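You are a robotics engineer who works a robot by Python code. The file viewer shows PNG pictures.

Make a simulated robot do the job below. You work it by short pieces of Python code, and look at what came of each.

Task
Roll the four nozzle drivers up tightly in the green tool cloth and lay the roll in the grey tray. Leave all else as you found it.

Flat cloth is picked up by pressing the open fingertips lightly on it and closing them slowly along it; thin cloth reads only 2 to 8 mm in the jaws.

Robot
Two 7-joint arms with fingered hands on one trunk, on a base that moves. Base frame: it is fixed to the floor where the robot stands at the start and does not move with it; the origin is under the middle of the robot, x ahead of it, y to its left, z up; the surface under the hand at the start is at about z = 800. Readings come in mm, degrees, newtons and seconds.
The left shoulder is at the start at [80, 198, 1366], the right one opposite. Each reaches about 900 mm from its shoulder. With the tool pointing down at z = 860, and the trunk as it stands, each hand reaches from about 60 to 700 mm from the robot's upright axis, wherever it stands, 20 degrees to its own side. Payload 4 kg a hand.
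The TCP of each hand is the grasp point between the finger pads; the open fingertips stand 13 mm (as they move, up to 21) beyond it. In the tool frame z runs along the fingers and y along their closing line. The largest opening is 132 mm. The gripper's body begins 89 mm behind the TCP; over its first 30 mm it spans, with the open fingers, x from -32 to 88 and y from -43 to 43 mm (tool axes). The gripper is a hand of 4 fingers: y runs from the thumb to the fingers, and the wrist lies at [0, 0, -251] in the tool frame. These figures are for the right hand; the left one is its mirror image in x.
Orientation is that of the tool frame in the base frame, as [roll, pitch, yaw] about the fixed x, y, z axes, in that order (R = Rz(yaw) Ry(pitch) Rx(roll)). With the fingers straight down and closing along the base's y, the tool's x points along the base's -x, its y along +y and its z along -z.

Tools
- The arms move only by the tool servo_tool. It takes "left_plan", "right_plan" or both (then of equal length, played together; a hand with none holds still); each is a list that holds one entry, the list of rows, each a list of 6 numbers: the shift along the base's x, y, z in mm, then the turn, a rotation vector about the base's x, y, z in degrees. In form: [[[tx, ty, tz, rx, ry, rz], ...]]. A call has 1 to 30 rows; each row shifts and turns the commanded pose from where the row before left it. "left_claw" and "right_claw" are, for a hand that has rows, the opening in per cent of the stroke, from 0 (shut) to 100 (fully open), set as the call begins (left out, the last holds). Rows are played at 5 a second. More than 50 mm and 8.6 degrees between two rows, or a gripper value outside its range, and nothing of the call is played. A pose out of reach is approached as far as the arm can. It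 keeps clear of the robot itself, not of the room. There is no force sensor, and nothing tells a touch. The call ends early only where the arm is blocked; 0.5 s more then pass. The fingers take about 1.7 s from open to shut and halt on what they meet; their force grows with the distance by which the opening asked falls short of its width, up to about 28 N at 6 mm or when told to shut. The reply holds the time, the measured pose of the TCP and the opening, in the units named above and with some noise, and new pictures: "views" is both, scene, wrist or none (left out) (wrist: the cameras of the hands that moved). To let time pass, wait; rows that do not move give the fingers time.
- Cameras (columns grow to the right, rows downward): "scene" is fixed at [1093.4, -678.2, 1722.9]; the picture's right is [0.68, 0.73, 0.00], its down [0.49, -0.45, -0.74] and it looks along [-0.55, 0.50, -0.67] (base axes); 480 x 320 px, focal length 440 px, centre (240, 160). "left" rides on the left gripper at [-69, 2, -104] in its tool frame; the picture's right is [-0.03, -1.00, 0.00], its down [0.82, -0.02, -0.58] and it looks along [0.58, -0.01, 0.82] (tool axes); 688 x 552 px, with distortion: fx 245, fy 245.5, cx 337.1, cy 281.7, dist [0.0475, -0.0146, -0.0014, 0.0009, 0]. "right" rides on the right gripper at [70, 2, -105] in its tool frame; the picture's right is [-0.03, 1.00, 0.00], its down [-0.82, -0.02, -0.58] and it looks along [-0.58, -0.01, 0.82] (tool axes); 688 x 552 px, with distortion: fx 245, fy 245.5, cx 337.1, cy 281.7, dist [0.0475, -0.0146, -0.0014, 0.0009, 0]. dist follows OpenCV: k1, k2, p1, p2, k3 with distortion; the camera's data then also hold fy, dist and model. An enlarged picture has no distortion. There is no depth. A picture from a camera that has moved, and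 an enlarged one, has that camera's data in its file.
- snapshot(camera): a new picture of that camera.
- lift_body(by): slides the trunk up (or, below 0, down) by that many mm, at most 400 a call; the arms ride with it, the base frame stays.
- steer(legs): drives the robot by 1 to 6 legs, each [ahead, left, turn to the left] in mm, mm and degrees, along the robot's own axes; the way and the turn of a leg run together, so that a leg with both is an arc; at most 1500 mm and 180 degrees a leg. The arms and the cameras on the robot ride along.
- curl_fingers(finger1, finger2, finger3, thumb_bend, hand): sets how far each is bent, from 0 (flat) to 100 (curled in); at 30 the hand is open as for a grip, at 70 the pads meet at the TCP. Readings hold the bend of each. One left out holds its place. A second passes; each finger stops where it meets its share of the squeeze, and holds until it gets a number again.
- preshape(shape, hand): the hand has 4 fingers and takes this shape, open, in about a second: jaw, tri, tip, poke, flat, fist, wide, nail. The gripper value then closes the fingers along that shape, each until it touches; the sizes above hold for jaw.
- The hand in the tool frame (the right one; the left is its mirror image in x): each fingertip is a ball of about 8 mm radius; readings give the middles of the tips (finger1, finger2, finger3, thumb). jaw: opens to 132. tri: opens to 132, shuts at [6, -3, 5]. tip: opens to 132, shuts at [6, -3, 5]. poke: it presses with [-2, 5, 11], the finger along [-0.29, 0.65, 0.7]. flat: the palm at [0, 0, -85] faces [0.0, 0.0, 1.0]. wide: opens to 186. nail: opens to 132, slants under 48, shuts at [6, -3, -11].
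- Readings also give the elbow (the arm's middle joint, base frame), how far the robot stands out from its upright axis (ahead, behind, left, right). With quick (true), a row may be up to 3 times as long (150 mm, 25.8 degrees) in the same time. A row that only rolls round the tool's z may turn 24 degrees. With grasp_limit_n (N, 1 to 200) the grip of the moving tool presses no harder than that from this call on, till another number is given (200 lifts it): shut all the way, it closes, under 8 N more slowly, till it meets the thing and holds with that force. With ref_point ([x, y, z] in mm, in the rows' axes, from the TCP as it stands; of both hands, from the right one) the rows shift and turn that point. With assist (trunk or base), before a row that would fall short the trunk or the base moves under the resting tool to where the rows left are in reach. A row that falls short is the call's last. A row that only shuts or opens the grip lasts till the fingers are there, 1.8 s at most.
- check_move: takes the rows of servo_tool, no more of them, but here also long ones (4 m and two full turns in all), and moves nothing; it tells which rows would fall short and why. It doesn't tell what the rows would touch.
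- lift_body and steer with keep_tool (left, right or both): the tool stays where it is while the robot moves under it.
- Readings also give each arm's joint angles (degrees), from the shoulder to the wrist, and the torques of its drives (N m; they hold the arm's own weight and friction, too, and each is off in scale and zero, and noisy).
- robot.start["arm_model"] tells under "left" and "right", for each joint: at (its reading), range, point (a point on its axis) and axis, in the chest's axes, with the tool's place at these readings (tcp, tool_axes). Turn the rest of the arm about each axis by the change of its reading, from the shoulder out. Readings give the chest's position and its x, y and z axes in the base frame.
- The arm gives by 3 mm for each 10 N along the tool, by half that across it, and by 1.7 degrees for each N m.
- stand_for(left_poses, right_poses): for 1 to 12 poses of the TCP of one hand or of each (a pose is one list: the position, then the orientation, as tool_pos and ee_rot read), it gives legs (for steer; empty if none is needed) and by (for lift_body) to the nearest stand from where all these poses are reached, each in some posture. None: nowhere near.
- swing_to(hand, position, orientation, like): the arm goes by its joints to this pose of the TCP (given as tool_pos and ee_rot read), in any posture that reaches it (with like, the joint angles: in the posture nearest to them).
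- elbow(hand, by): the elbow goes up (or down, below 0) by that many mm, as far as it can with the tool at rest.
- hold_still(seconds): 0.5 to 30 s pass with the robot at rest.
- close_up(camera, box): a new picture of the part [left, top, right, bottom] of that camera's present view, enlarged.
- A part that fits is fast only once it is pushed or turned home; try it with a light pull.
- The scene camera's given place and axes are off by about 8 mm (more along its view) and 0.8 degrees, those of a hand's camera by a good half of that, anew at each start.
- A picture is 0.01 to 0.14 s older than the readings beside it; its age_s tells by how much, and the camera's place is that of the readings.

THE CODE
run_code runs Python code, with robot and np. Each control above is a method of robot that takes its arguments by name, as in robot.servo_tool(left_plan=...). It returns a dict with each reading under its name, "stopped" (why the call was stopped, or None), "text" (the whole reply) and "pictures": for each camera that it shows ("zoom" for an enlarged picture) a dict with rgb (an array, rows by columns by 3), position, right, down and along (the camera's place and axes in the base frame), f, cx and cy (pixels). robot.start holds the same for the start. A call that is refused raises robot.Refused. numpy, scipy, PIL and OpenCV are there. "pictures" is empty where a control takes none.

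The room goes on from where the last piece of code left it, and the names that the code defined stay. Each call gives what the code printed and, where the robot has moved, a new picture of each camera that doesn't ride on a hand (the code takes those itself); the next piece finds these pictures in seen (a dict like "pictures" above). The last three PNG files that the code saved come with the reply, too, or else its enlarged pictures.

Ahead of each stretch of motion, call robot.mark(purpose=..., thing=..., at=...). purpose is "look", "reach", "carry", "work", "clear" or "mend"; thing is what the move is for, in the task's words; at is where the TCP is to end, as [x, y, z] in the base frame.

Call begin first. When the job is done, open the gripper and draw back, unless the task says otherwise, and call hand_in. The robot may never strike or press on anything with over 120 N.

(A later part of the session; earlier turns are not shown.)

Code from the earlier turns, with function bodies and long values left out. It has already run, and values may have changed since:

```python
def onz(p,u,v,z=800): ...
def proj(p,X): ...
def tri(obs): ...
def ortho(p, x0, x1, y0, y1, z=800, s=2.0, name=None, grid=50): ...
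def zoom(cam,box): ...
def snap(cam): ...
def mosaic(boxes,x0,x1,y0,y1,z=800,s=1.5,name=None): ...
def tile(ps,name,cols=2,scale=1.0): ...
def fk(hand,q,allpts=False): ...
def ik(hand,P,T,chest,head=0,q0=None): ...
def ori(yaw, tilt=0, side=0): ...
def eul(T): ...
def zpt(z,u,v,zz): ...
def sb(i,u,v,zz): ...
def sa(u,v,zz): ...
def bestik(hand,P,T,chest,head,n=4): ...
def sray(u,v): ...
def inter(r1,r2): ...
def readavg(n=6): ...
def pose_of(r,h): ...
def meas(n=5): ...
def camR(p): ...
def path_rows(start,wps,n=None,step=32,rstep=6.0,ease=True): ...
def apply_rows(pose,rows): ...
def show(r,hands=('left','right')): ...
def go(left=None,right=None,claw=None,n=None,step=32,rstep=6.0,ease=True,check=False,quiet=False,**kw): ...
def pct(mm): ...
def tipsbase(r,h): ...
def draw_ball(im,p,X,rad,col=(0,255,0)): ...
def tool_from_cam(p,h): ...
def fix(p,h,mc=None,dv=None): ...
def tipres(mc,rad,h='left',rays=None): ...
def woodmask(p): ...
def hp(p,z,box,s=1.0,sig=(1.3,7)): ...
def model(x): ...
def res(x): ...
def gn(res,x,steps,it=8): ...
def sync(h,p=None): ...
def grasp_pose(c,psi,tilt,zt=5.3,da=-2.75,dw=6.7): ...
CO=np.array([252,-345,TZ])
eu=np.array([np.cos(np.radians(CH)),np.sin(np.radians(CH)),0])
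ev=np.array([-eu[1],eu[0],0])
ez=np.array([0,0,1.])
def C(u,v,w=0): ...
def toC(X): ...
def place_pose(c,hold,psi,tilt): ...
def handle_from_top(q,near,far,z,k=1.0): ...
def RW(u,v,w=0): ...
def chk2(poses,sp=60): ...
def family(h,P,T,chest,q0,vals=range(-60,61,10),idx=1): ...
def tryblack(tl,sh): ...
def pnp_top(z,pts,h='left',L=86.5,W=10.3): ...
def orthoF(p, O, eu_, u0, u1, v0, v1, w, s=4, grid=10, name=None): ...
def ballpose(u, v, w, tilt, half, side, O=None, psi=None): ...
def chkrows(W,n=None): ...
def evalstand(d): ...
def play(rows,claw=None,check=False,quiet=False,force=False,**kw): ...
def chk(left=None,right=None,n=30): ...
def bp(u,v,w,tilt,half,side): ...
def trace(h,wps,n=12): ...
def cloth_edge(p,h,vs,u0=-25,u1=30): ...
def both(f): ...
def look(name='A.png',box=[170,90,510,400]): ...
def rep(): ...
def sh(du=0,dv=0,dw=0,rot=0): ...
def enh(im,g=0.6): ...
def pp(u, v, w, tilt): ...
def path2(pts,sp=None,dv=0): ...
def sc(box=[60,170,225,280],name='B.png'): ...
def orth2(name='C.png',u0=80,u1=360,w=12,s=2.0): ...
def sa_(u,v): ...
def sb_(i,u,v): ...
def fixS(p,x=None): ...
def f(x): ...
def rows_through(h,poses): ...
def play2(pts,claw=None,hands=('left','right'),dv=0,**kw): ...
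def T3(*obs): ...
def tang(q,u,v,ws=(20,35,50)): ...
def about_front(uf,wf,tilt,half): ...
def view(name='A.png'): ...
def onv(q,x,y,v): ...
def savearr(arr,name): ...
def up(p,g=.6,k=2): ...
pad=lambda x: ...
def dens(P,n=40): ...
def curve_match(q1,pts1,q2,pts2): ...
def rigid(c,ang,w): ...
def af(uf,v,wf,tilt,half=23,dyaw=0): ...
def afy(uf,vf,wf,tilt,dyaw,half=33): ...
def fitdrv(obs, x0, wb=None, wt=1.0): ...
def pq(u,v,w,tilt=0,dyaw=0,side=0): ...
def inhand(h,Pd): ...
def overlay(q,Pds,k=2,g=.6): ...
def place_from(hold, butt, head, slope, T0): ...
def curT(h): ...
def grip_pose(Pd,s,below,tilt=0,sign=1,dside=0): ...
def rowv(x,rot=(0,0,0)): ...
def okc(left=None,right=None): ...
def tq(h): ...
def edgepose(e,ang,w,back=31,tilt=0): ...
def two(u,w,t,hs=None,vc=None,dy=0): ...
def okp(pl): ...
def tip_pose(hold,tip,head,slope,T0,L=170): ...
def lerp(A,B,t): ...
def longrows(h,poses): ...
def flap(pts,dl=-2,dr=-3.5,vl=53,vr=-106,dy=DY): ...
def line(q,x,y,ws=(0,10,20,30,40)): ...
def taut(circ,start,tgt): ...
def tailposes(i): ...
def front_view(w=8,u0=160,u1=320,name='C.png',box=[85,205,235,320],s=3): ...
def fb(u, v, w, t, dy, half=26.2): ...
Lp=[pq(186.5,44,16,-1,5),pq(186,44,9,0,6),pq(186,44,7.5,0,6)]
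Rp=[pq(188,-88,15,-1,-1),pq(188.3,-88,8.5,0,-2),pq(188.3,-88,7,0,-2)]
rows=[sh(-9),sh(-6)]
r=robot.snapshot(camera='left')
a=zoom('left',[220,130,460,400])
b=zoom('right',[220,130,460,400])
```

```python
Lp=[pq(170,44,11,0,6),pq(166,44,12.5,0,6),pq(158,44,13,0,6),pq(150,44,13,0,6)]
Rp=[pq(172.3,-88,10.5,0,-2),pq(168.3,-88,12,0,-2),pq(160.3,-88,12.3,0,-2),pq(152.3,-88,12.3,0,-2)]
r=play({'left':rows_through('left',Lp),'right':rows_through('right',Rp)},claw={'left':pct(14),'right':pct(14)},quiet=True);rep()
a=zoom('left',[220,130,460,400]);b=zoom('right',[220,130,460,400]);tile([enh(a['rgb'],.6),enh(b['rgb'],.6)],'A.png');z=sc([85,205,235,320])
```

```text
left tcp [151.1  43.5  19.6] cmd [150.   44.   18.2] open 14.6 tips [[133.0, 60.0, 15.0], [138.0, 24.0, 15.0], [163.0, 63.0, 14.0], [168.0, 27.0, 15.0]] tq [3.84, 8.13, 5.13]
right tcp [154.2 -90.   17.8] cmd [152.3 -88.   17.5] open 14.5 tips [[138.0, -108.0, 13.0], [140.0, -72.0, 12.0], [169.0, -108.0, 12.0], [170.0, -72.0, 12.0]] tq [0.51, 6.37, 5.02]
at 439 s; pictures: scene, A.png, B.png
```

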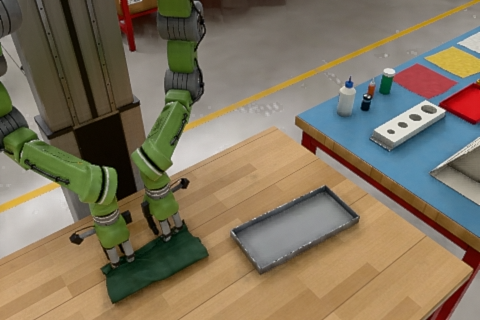

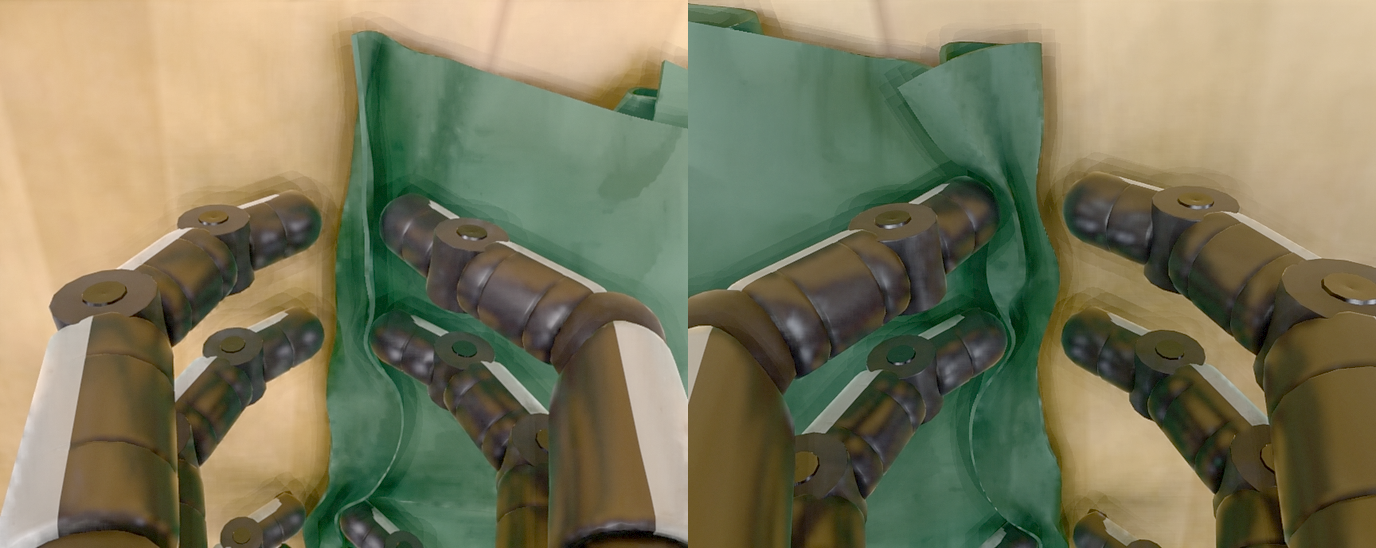

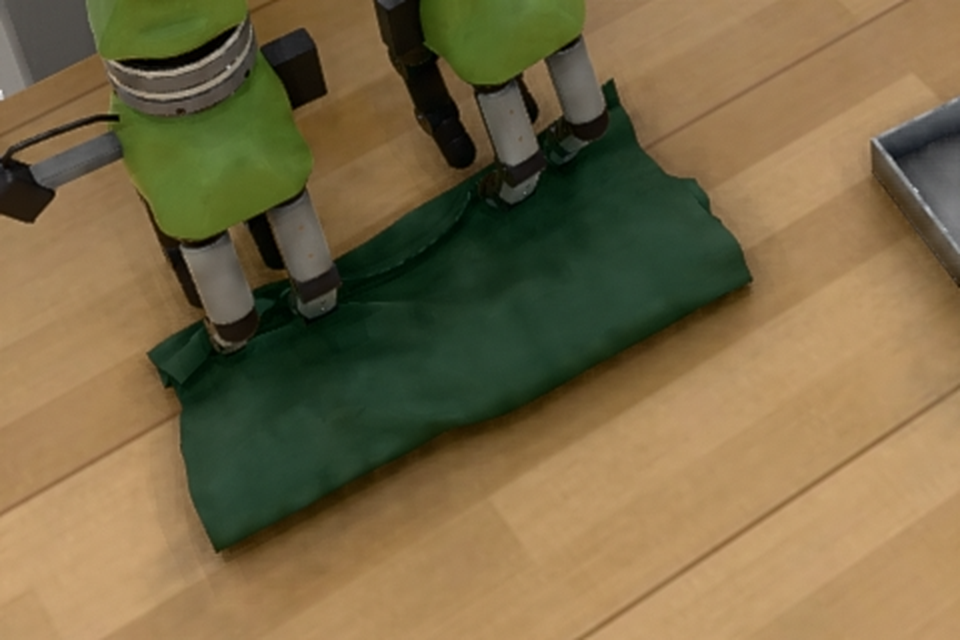

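```python
Lp=[pq(143,44,12,0,5),pq(133,44,11.3,0,4),pq(123,44,11.3,0,3),pq(115,44,11.3,0,2)]
Rp=[pq(144,-88,12,0,-2),pq(133,-88,11.7,0,-2),pq(122,-88,11.7,0,-2),pq(113,-88,11.7,0,-2)]
r=play({'left':rows_through('left',Lp),'right':rows_through('right',Rp)},quiet=True);rep()
a,b=view();z=sc([85,205,235,320])
```

```text
left tcp [116.3  44.   15.9] cmd [115.   44.   16.5] open 14.7 tips [[102.0, 25.0, 11.0], [99.0, 62.0, 11.0], [132.0, 26.0, 11.0], [130.0, 63.0, 11.0]] tq [2.86, 7.54, 5.59]
right tcp [115.  -89.6  19.8] cmd [113.  -88.   16.9] open 14.5 tips [[99.0, -107.0, 15.0], [101.0, -71.0, 14.0], [130.0, -108.0, 14.0], [130.0, -72.0, 14.0]] tq [-1.63, 5.69, 4.88]
at 440 s; pictures: scene, A.png, B.png
```

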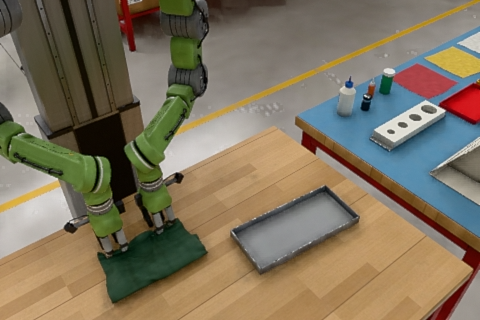

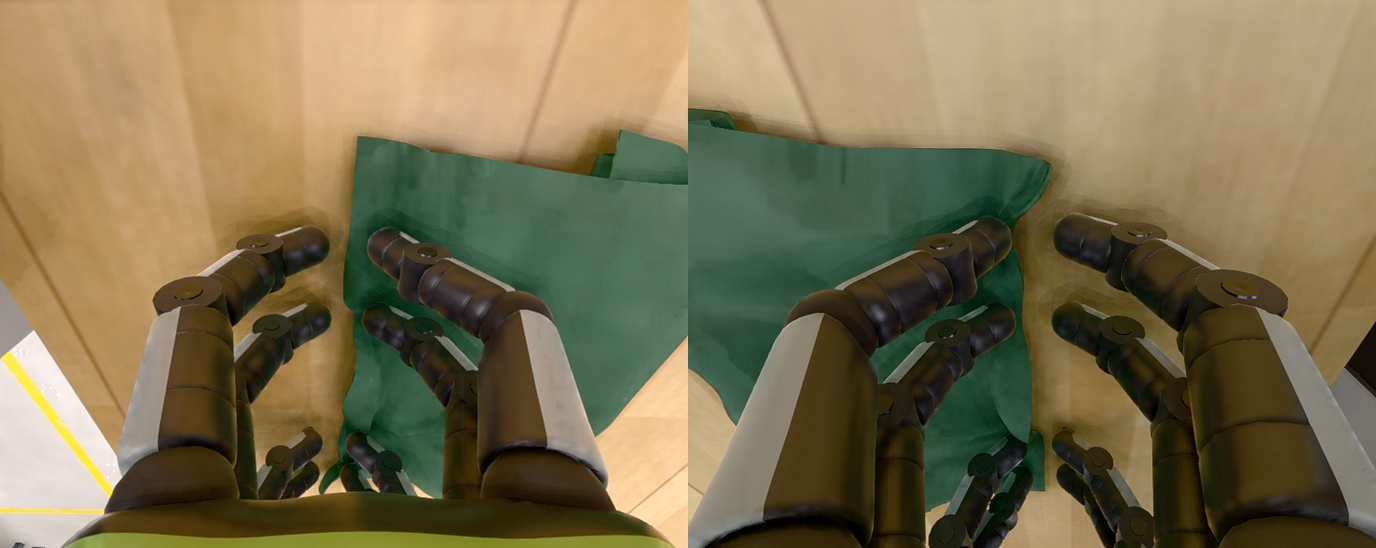

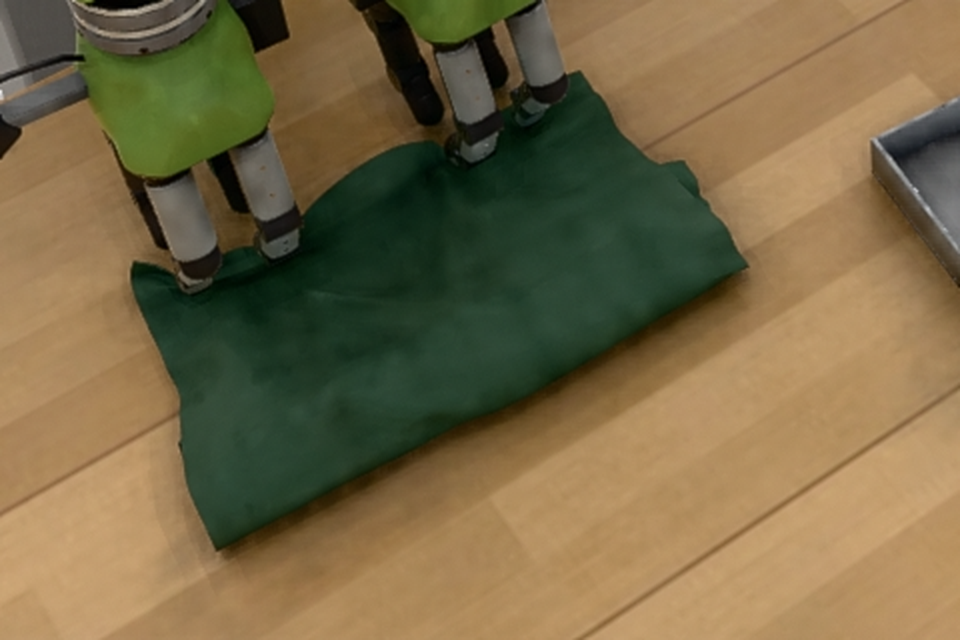

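```python
Lp=[pq(109,44,14,2,2),pq(102,44,15,4,2),pq(99,44,22,5,1),pq(104,44,36,4,0)]
Rp=[pq(106,-88,11.5,2,-2),pq(98,-88,11.5,4,-2),pq(93,-88,15,5,-1),pq(98,-88,34,4,0)]
r=play({'left':rows_through('left',Lp),'right':rows_through('right',Rp)},quiet=True);rep()
a,b=view();z=sc([85,205,235,320]);Lf,Rf,S=front_view(5,100,290,s=2.2)
```

```text
left tcp [105.8  43.8  40.4] cmd [104.4  44.   41.2] open 14.3 tips [[90.0, 25.0, 37.0], [89.0, 62.0, 37.0], [120.0, 26.0, 35.0], [120.0, 62.0, 34.0]] tq [1.97, 7.63, 5.89]
right tcp [100.3 -87.7  41.8] cmd [ 98.4 -88.   39.2] open 14.5 tips [[85.0, -106.0, 38.0], [85.0, -70.0, 37.0], [115.0, -105.0, 35.0], [115.0, -70.0, 35.0]] tq [-1.59, 6.24, 5.04]
at 442 s; pictures: scene, A.png, B.png, C.png
```

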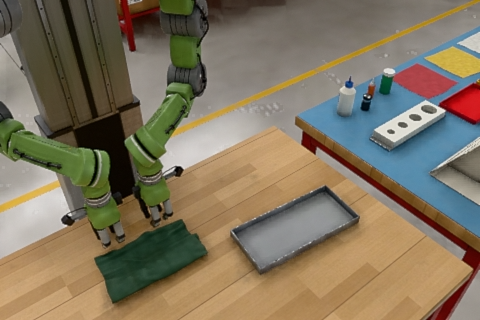

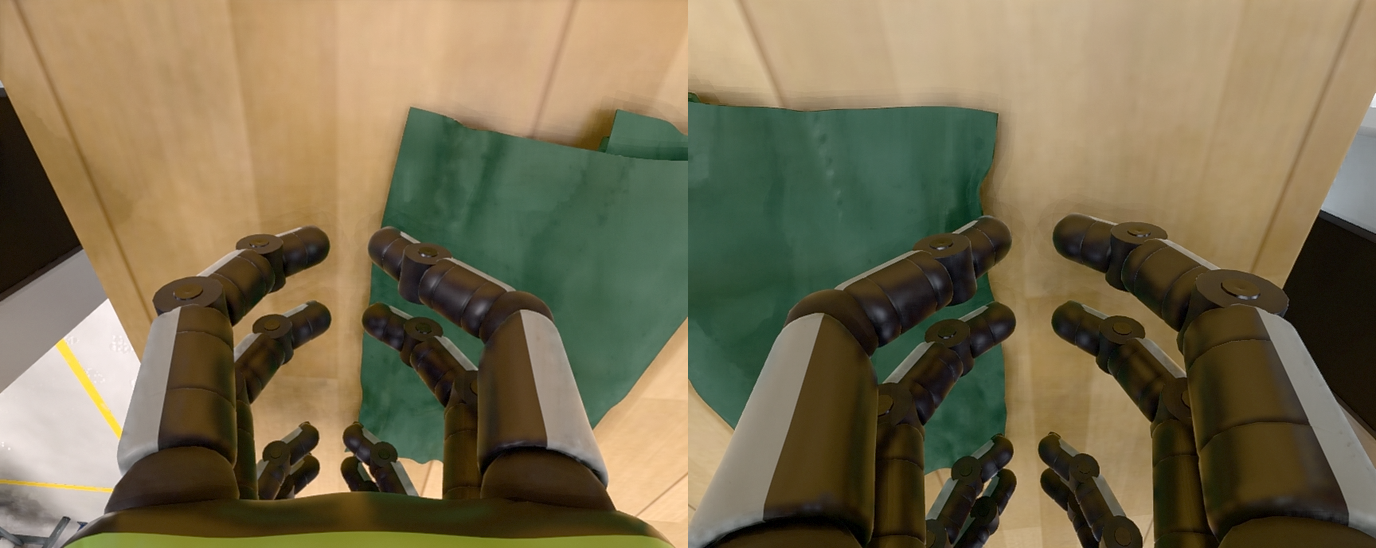

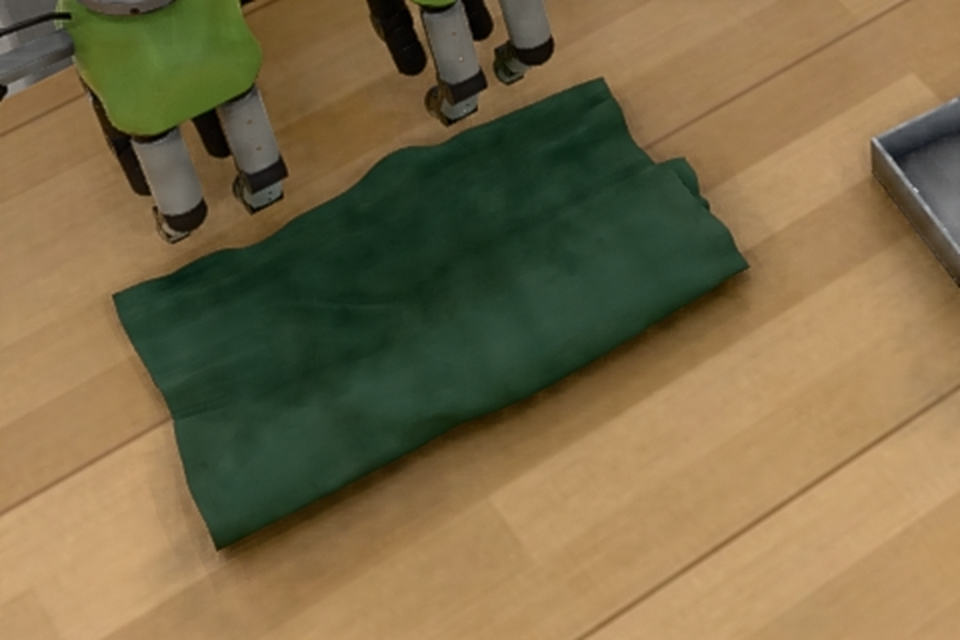

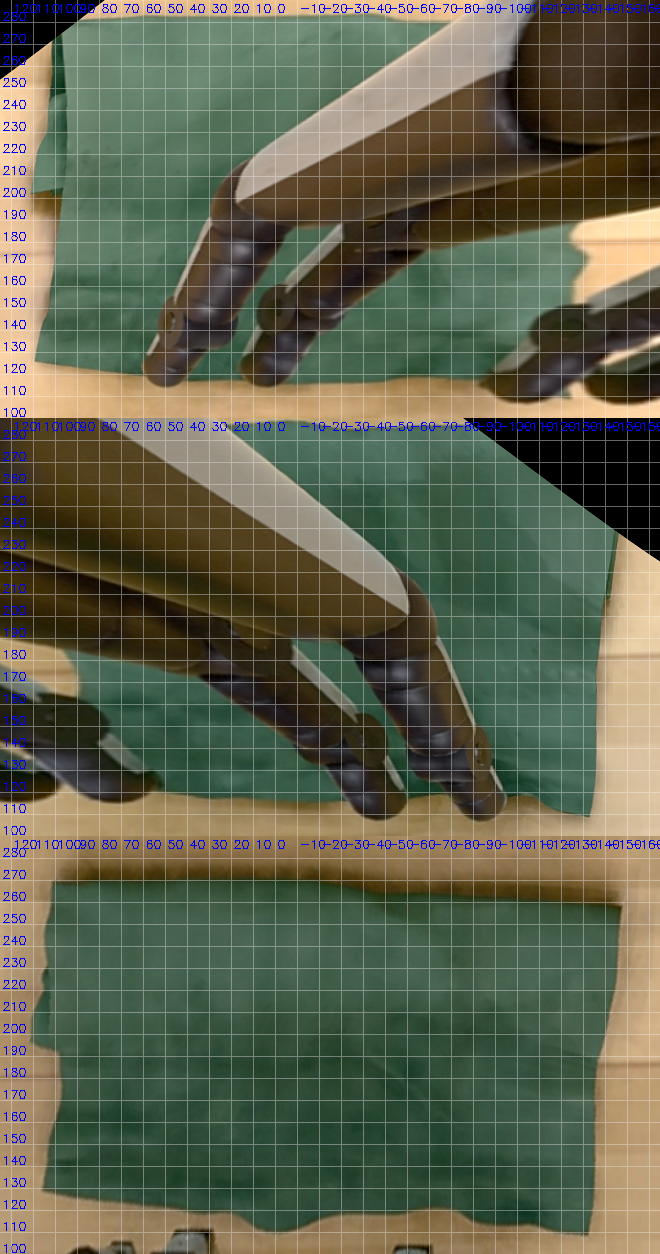

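```python
robot.mark(purpose='reach',thing='roll of tool cloth',at=[float(x) for x in pq(243,-76,20,0)[0]])
r=go(left=[pq(130,43,58,2,0),pq(200,41,66,0,0),pq(238,40,58,0,0)],right=[pq(126,-86,57,2,0),pq(197,-80,65,0,0),pq(235,-78,57,0,0)],claw={'left':pct(76),'right':pct(76)},quiet=True,step=30);rep()
a,b=view();z=sc([85,205,235,320]);Lf,Rf,S=front_view(12,170,290,s=3)
```

```text
left tcp [239.9  36.7  61.6] cmd [238.   40.   63.2] open 76.0 tips [[194.0, 18.0, 56.0], [194.0, 54.0, 56.0], [286.0, 18.0, 56.0], [286.0, 55.0, 56.0]] tq [6.01, 9.74, 6.0]
right tcp [238.  -77.2  66.1] cmd [235.  -78.   62.2] open 75.2 tips [[193.0, -96.0, 61.0], [192.0, -58.0, 62.0], [284.0, -96.0, 61.0], [283.0, -59.0, 60.0]] tq [3.25, 8.42, 4.88]
at 444 s; pictures: scene, A.png, B.png, C.png
```

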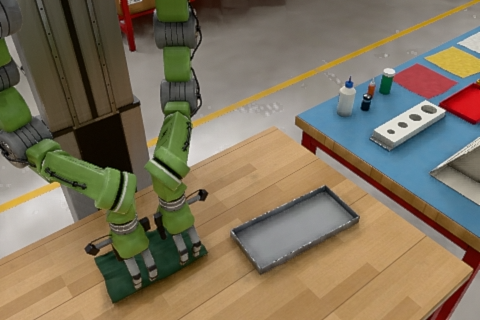

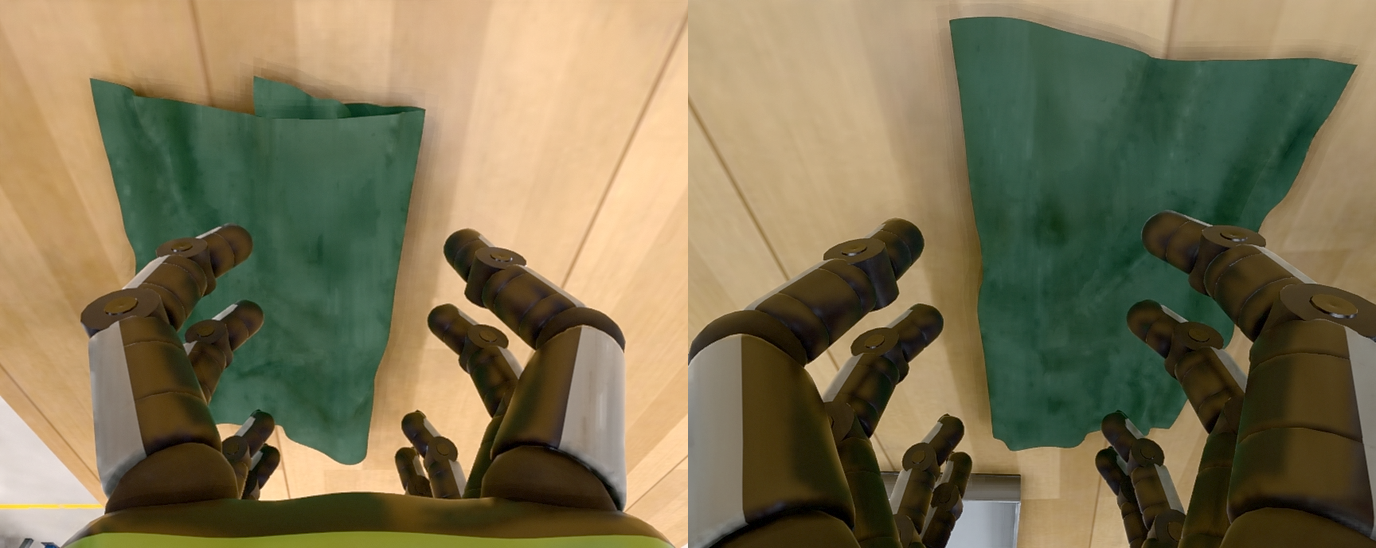

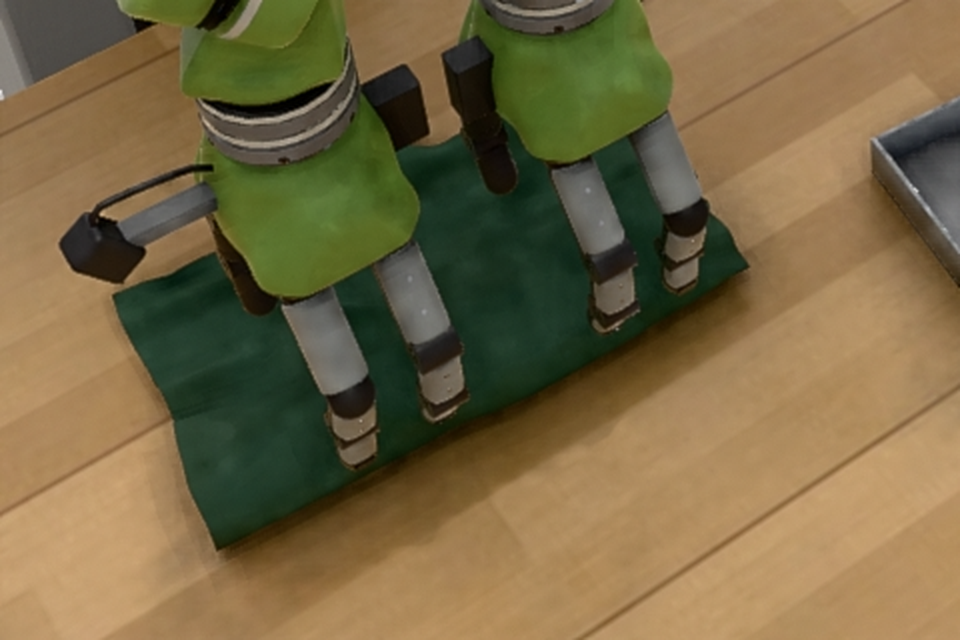

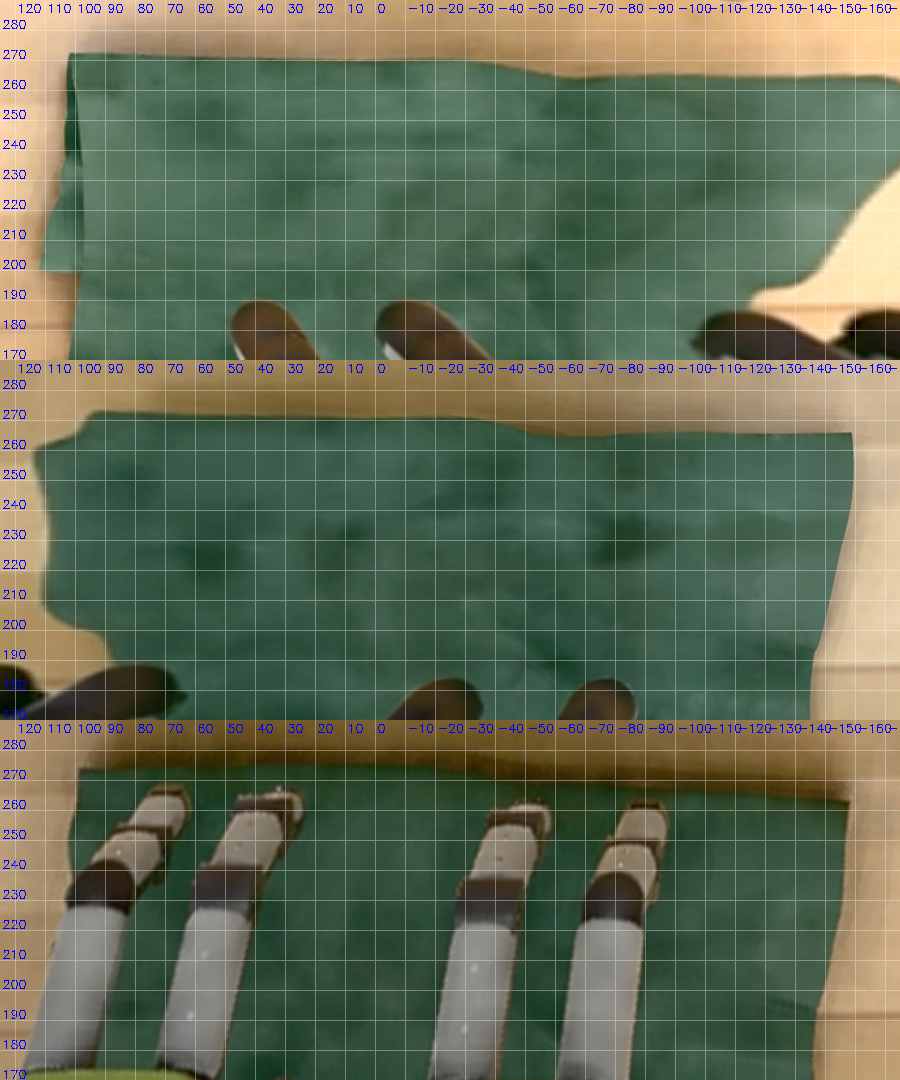

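```python
import cv2
from scipy.ndimage import gaussian_filter, uniform_filter, map_coordinates
def proj(q,X):
    d=X-q['position'];z=d@q['along'];return q['cx']+q['f']*(d@q['right'])/z,q['cy']+q['f']*(d@q['down'])/z
def avgzoom(cam,box,n=1):
    zs=[zoom(cam,box) for _ in range(n)];q=dict(zs[0]);q['rgb']=np.mean([z['rgb'].astype(float) for z in zs],0);return q
ZL=fix(avgzoom('left',[230,130,420,430],3),'left');ZR=fix(avgzoom('right',[260,130,450,430],3),'right')
def samp(q,U,V,W):
    X=CO+U[...,None]*eu+V[...,None]*ev+W[...,None]*ez;x,y=proj(q,X);g=q['rgb'][...,1].astype(float)
    return map_coordinates(g,[y,x],order=1,cval=np.nan)
def sweep(QA,QB,u0,u1,v0,v1,ws=np.arange(0,48,1.0)):
    U,V=np.meshgrid(np.arange(u0,u1,1.0),np.arange(v0,v1,1.0),indexing='ij');sc_=[]
    for w in ws:
        fs=[]
        for q in (QA,QB):
            g=np.log(np.nan_to_num(samp(q,U,V,np.full_like(U,w)),nan=60)+1);g=gaussian_filter(g,(0.8,1.2));g=g-gaussian_filter(g,(0.01,9));fs.append(g)
        num=uniform_filter((fs[0]*fs[1]).sum(1),5);den=np.sqrt(uniform_filter((fs[0]**2).sum(1),5)*uniform_filter((fs[1]**2).sum(1),5))
        sc_.append(num/den)
    return np.array(sc_)
ims=[]
for v0,v1 in ((10,70),(-30,30),(-100,-35)):
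    s_=sweep(ZL,ZR,190,275,v0,v1);print(v0,v1,[(190+i,int(np.argmax(s_[:,i])),round(float(s_[:,i].max()),2)) for i in range(5,85,6)])
    ims.append(cv2.resize((np.clip(s_[::-1],0,1)*255).astype(np.uint8),None,fx=5,fy=5,interpolation=cv2.INTER_NEAREST))
savearr(np.dstack([np.hstack(ims)]*3),'C.png');tile([enh(ZL['rgb'].astype(np.uint8),.7),enh(ZR['rgb'].astype(np.uint8),.7)],'A.png')
```

```text
10 70 [(195, 33, 0.68), (201, 34, 0.39), (207, 20, 0.79), (213, 22, 0.57), (219, 26, 0.9), (225, 27, 0.92), (231, 28, 0.82), (237, 28, 0.81), (243, 28, 0.85), (249, 26, 0.84), (255, 24, 0.79), (261, 20, 0.52), (267, 17, 0.37), (273, 23, 0.41)]
-30 30 [(195, 12, 0.69), (201, 17, 0.48), (207, 20, 0.71), (213, 23, 0.67), (219, 26, 0.87), (225, 28, 0.89), (231, 31, 0.89), (237, 32, 0.78), (243, 32, 0.7), (249, 29, 0.86), (255, 27, 0.7), (261, 8, 0.64), (267, 40, 0.52), (273, 39, 0.53)]
-100 -35 [(195, 37, 0.52), (201, 9, 0.6), (207, 42, 0.38), (213, 18, 0.5), (219, 21, 0.51), (225, 27, 0.84), (231, 31, 0.84), (237, 34, 0.63), (243, 33, 0.66), (249, 29, 0.81), (255, 24, 0.84), (261, 21, 0.57), (267, 37, 0.5), (273, 27, 0.66)]
at 444 s; pictures: C.png, A.png
```

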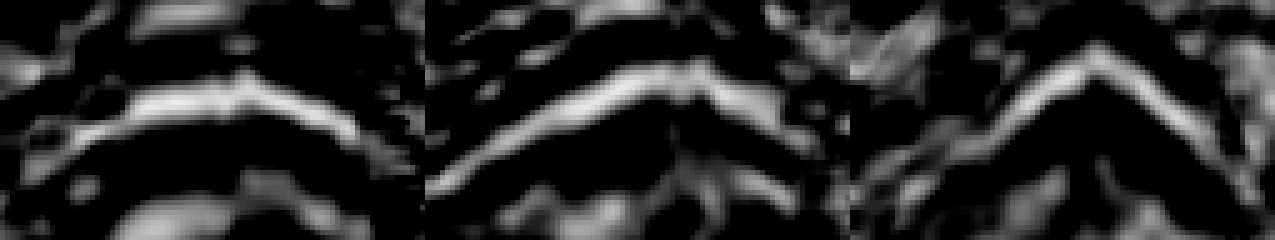

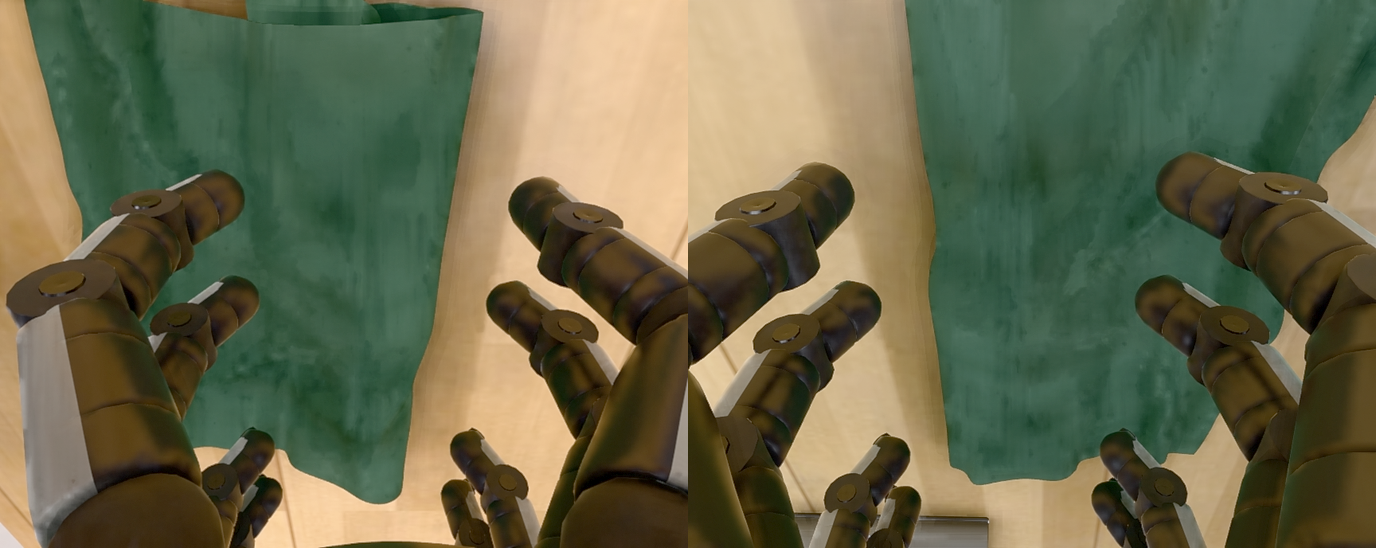

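```python
HS_=46.0
def rb(h,u,w,dy=0):
    return pq(u+HS_-1.7,40,w+0.5,0,dy) if h=='left' else pq(u+HS_-3,-78,w-2,0,dy)
robot.mark(purpose='work',thing='roll of tool cloth: roll it forward',at=[float(x) for x in rb('right',272,41)[0]])
Lq=[(194,42),(196,27),(200,21),(206,21.3),(215,25),(224,28.5),(233,30.5),(242,32.3)]
Rq=[(195,42),(198,26),(203,19),(210,19),(219,23),(227.5,27),(235,30),(242,32.7)]
r=play({'left':rows_through('left',[rb('left',*p) for p in Lq]),'right':rows_through('right',[rb('right',*p) for p in Rq])},quiet=True);rep()
a,b=view();z=sc([85,205,235,320]);Lf,Rf,S=front_view(5,120,320,s=2.2)
```

```text
left tcp [288.1  40.2  34.9] cmd [286.3  40.   38. ] open 76.4 tips [[242.0, 22.0, 29.0], [243.0, 57.0, 30.0], [334.0, 22.0, 29.0], [334.0, 58.0, 29.0]] tq [8.31, 10.02, 5.8]
right tcp [288.5 -79.4  37.3] cmd [285.  -78.   35.9] open 75.1 tips [[243.0, -97.0, 32.0], [243.0, -60.0, 33.0], [334.0, -98.0, 32.0], [333.0, -61.0, 31.0]] tq [5.66, 9.76, 5.46]
Traceback (most recent call last):
  File "code226", line 8, in <module>
    a,b=view();z=sc([85,205,235,320]);Lf,Rf,S=front_view(5,120,320,s=2.2)
                                              ~~~~~~~~~~^^^^^^^^^^^^^^^^^
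  File "code213", line 3, in front_view
    savearr(np.vstack([enh(orthoF(q,CO,eu,u0,u1,-175,125,w,s=s,grid=10),.75) for q in (Lf,Rf,S)]),name);return Lf,Rf,S
                           ~~~~~~^^^^^^^^^^^^^^^^^^^^^^^^^^^^^^^^^^^^^^
  File "code49", line 7, in orthoF
    return ortho(q,u0,u1,v0,v1,w,s,name,grid)
  File "code2", line 32, in ortho
    uv=proj(p,P).astype(np.float32)
       ^^^^^^^^^^^^^^^^
AttributeError: 'tuple' object has no attribute 'astype'
at 446 s; pictures: scene, A.png, B.png
```

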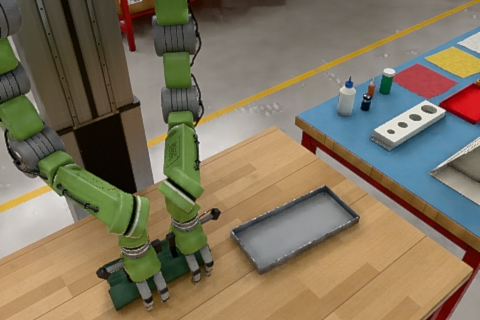

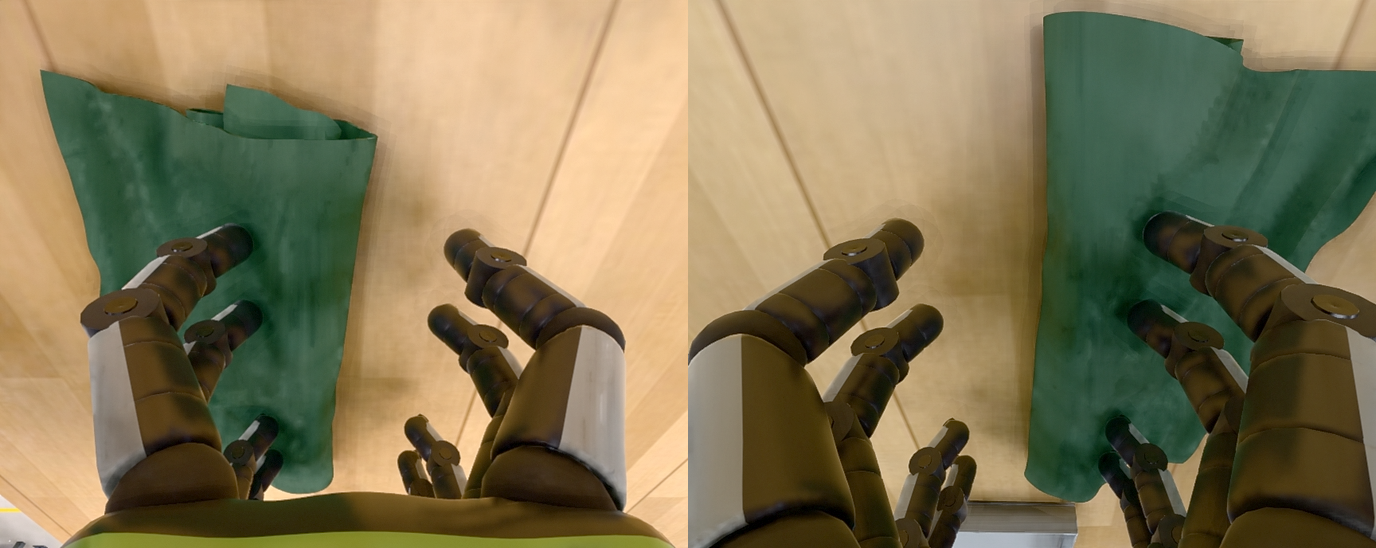

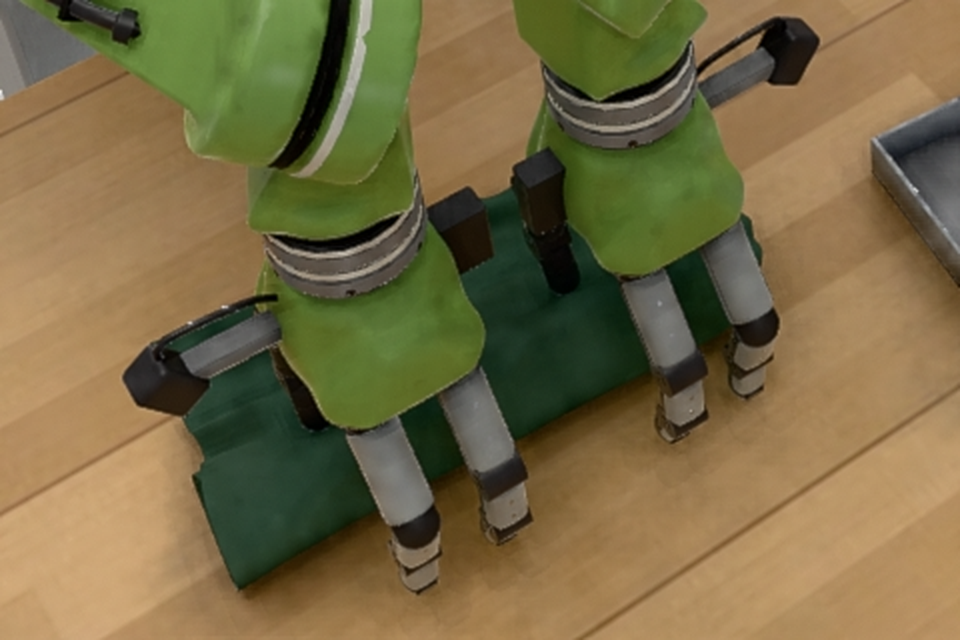

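```python
projz=proj
def samp(q,U,V,W):
    X=CO+U[...,None]*eu+V[...,None]*ev+W[...,None]*ez;x,y=projz(q,X);g=q['rgb'][...,1].astype(float)
    return map_coordinates(g,[y,x],order=1,cval=np.nan)
L=snap('left');print({k:(v if k!='rgb' else v.shape) for k,v in L.items()})
```

```text
{'position': array([ 549.6, -264.1,  940.4]), 'right': array([ 0.9966, -0.0825, -0.0015]), 'down': array([-0.0667, -0.8156,  0.5748]), 'along': array([-0.0487, -0.5727, -0.8183]), 'f': 245.0, 'cx': 337.1, 'cy': 281.7, 'fy': 245.5, 'dist': array([ 0.0475, -0.0146, -0.0014,  0.0009,  0.    ]), 'model': 'radial', 'age_s': 0.037, 'rgb': (552, 688, 3)}
at 446 s; pictures: none, as the robot has not moved
```

```python
def proj(p,P):
    d=np.atleast_2d(P)-p['position'];z=d@p['along'];z=np.where(np.abs(z)<1e-6,1e-6,z);x=(d@p['right'])/z;y=(d@p['down'])/z
    if p.get('dist') is not None and np.any(np.abs(p['dist'])>0):
        k1,k2,p1,p2,k3=p['dist'];r2=x*x+y*y;rad=1+k1*r2+k2*r2**2+k3*r2**3
        x,y=x*rad+2*p1*x*y+p2*(r2+2*x*x),y*rad+p1*(r2+2*y*y)+2*p2*x*y
        bad=r2>4.5;x=np.where(bad,-50,x)
    return np.stack([p['cx']+p['f']*x,p['cy']+p.get('fy',p['f'])*y],1)
def top_view(w=5,u0=130,u1=330,s=2.6,name='C.png',v0=-175,v1=125):
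    Lf=fix(snap('left'),'left');Rf=fix(snap('right'),'right')
    savearr(np.vstack([enh(orthoF(q,CO,eu,u0,u1,v0,v1,w,s=s,grid=10),.75) for q in (Lf,Rf)]),name);return Lf,Rf
def profile(u0,u1,bands=((10,70),(-30,30),(-100,-35)),name='D.png',bl=[230,130,420,430],br=[260,130,450,430]):
    ZL=fix(avgzoom('left',bl,2),'left');ZR=fix(avgzoom('right',br,2),'right');ims=[]
    for v0,v1 in bands:
        s_=sweep(ZL,ZR,u0,u1,v0,v1,np.arange(0,52,1.0));print(v0,v1,[(u0+i,int(np.argmax(s_[:,i]))) for i in range(3,u1-u0,5) if s_[:,i].max()>0.62])
        im=cv2.resize((np.clip(s_[::-1],0,1)*255).astype(np.uint8),None,fx=5,fy=5,interpolation=cv2.INTER_NEAREST);im[:,-2:]=255;ims.append(im)
    savearr(np.dstack([np.hstack(ims)]*3),name)
Lf,Rf=top_view();profile(225,305)
```

```text
10 70 [(233, 8), (238, 9), (243, 27), (248, 27), (253, 26), (258, 0), (263, 38), (268, 38), (273, 37), (278, 32), (283, 27), (298, 0), (303, 42)]
-30 30 [(243, 27), (248, 26), (258, 23), (263, 39), (268, 38), (273, 35), (278, 31), (283, 26), (298, 45), (303, 45)]
-100 -35 [(238, 7), (243, 29), (248, 28), (253, 44), (263, 38), (268, 37), (273, 34), (278, 31), (288, 0), (293, 25), (298, 0), (303, 0)]
at 446 s; pictures: C.png, D.png
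```

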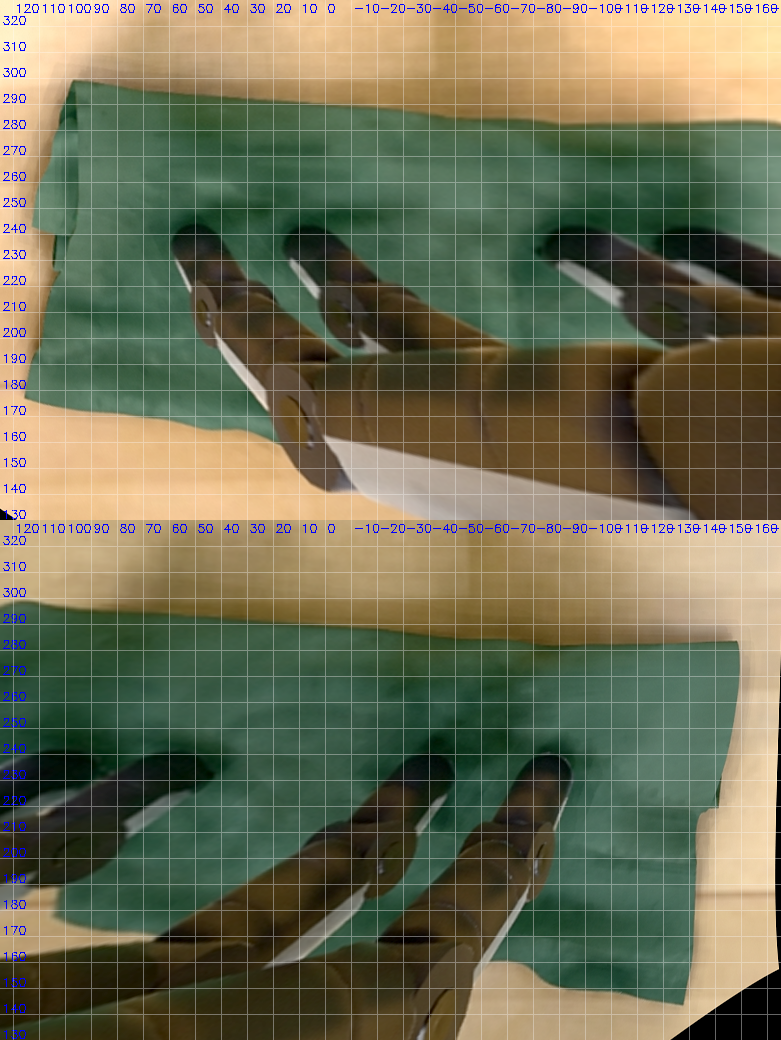

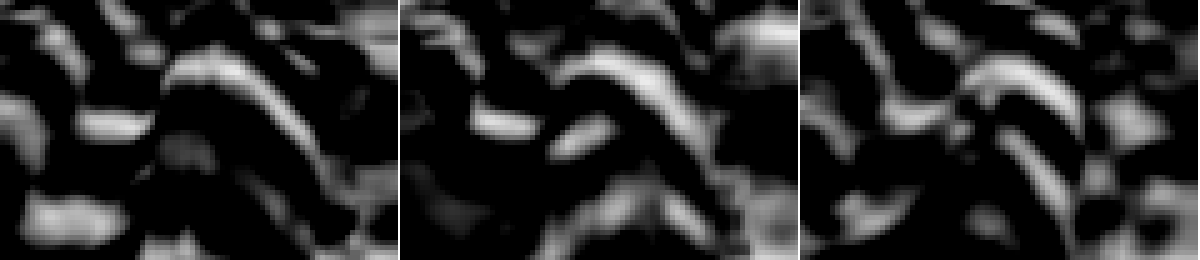

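```python
Lq=[(251,36),(261,39.5),(271,42.5),(280,44.3),(286,45)]
Rq=[(253,36),(265,39),(277,41.5),(288,43),(295,43)]
r=play({'left':rows_through('left',[rb('left',*p) for p in Lq]),'right':rows_through('right',[rb('right',*p) for p in Rq])},quiet=True);rep()
a,b=view();Lf,Rf=top_view(5,170,350);profile(255,335,bl=[200,130,400,430],br=[280,130,480,430])
```

```text
left tcp [332.9  41.5  49.6] cmd [330.3  40.   50.7] open 76.4 tips [[287.0, 23.0, 44.0], [286.0, 59.0, 46.0], [379.0, 23.0, 44.0], [379.0, 60.0, 44.0]] tq [9.88, 10.04, 5.09]
right tcp [341.3 -78.6  46.6] cmd [338.  -78.   46.2] open 75.6 tips [[294.0, -96.0, 42.0], [295.0, -60.0, 42.0], [387.0, -97.0, 41.0], [386.0, -60.0, 40.0]] tq [8.16, 10.79, 5.2]
10 70 [(288, 21), (293, 39), (298, 41), (303, 39), (323, 0), (328, 46), (333, 46)]
-30 30 [(293, 39), (298, 41), (308, 42), (323, 5), (328, 3), (333, 51)]
-100 -35 [(293, 14), (298, 33), (303, 36), (308, 37), (313, 41), (333, 0)]
at 447 s; pictures: scene, A.png, C.png, D.png
```

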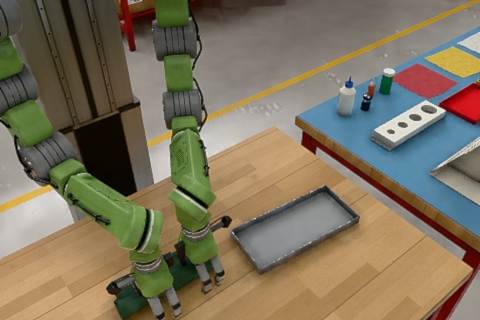

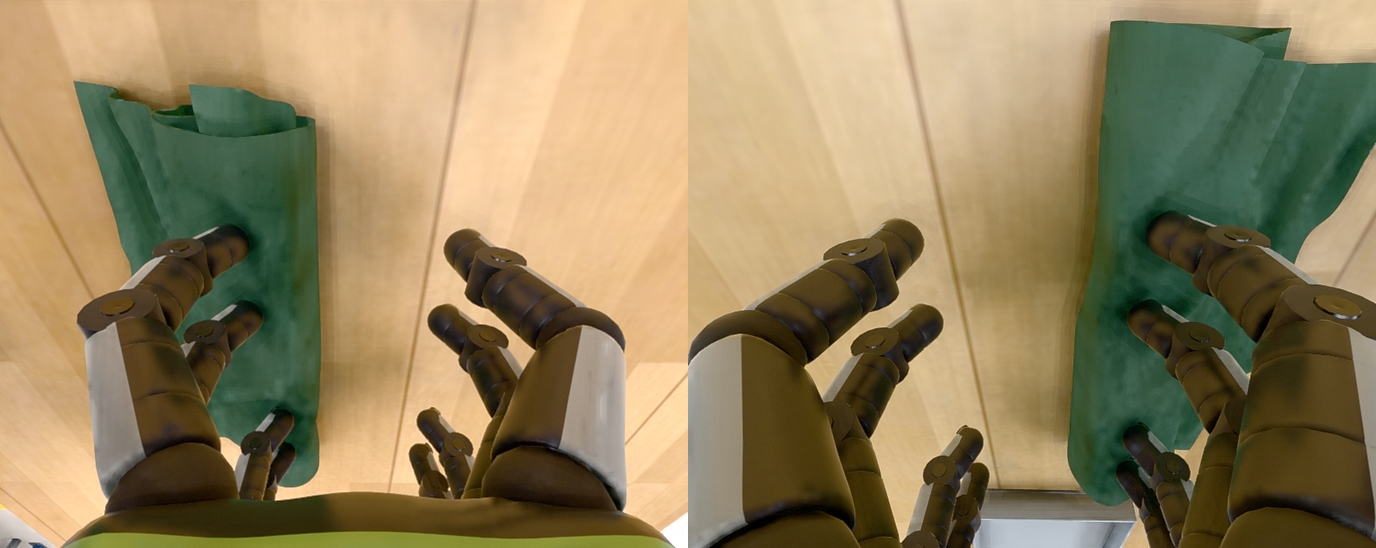

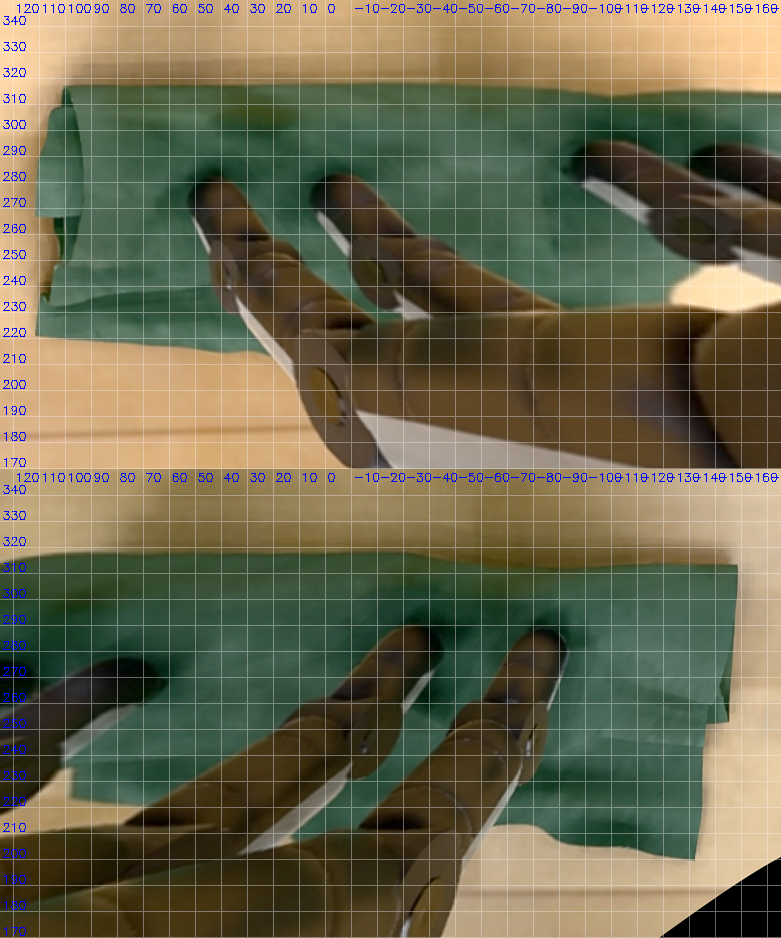

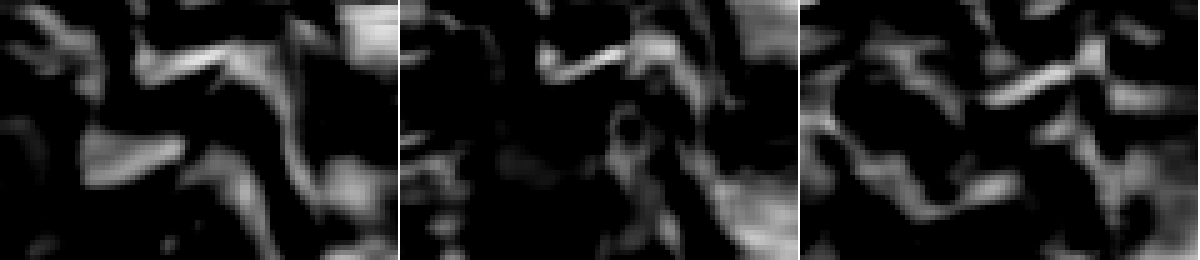

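```python
Lq=[(286,50),(282,58),(268,62),(252,60)]
Rq=[(295,48),(290,57),(272,61),(252,60)]
r=play({'left':rows_through('left',[rb('left',*p) for p in Lq]),'right':rows_through('right',[rb('right',*p) for p in Rq])},quiet=True);rep()
a,b=view();Lf,Rf=top_view(12,180,340);profile(245,330,bands=((30,70),(-25,25),(-100,-45)))
```

```text
left tcp [299.5  38.6  65.2] cmd [296.3  40.   65.7] open 76.1 tips [[254.0, 20.0, 59.0], [253.0, 57.0, 60.0], [345.0, 20.0, 60.0], [346.0, 57.0, 60.0]] tq [9.68, 10.61, 5.02]
right tcp [298.8 -79.4  63.4] cmd [295.  -78.   63.2] open 75.6 tips [[252.0, -97.0, 58.0], [253.0, -60.0, 59.0], [345.0, -98.0, 58.0], [344.0, -61.0, 57.0]] tq [7.3, 10.43, 5.27]
30 70 [(248, 10), (253, 0), (258, 22), (263, 22), (268, 23), (273, 2), (278, 23), (283, 23), (288, 42), (293, 24), (298, 23), (303, 24), (328, 49)]
-25 25 [(263, 35), (268, 24), (273, 23), (278, 23), (288, 24), (293, 24), (298, 24), (303, 23), (308, 23), (313, 22), (318, 20)]
-100 -45 [(258, 20), (263, 22), (268, 24), (273, 24), (278, 24), (283, 24), (288, 23), (293, 24), (298, 24), (303, 26), (308, 25), (313, 22)]
at 448 s; pictures: scene, A.png, C.png, D.png
```

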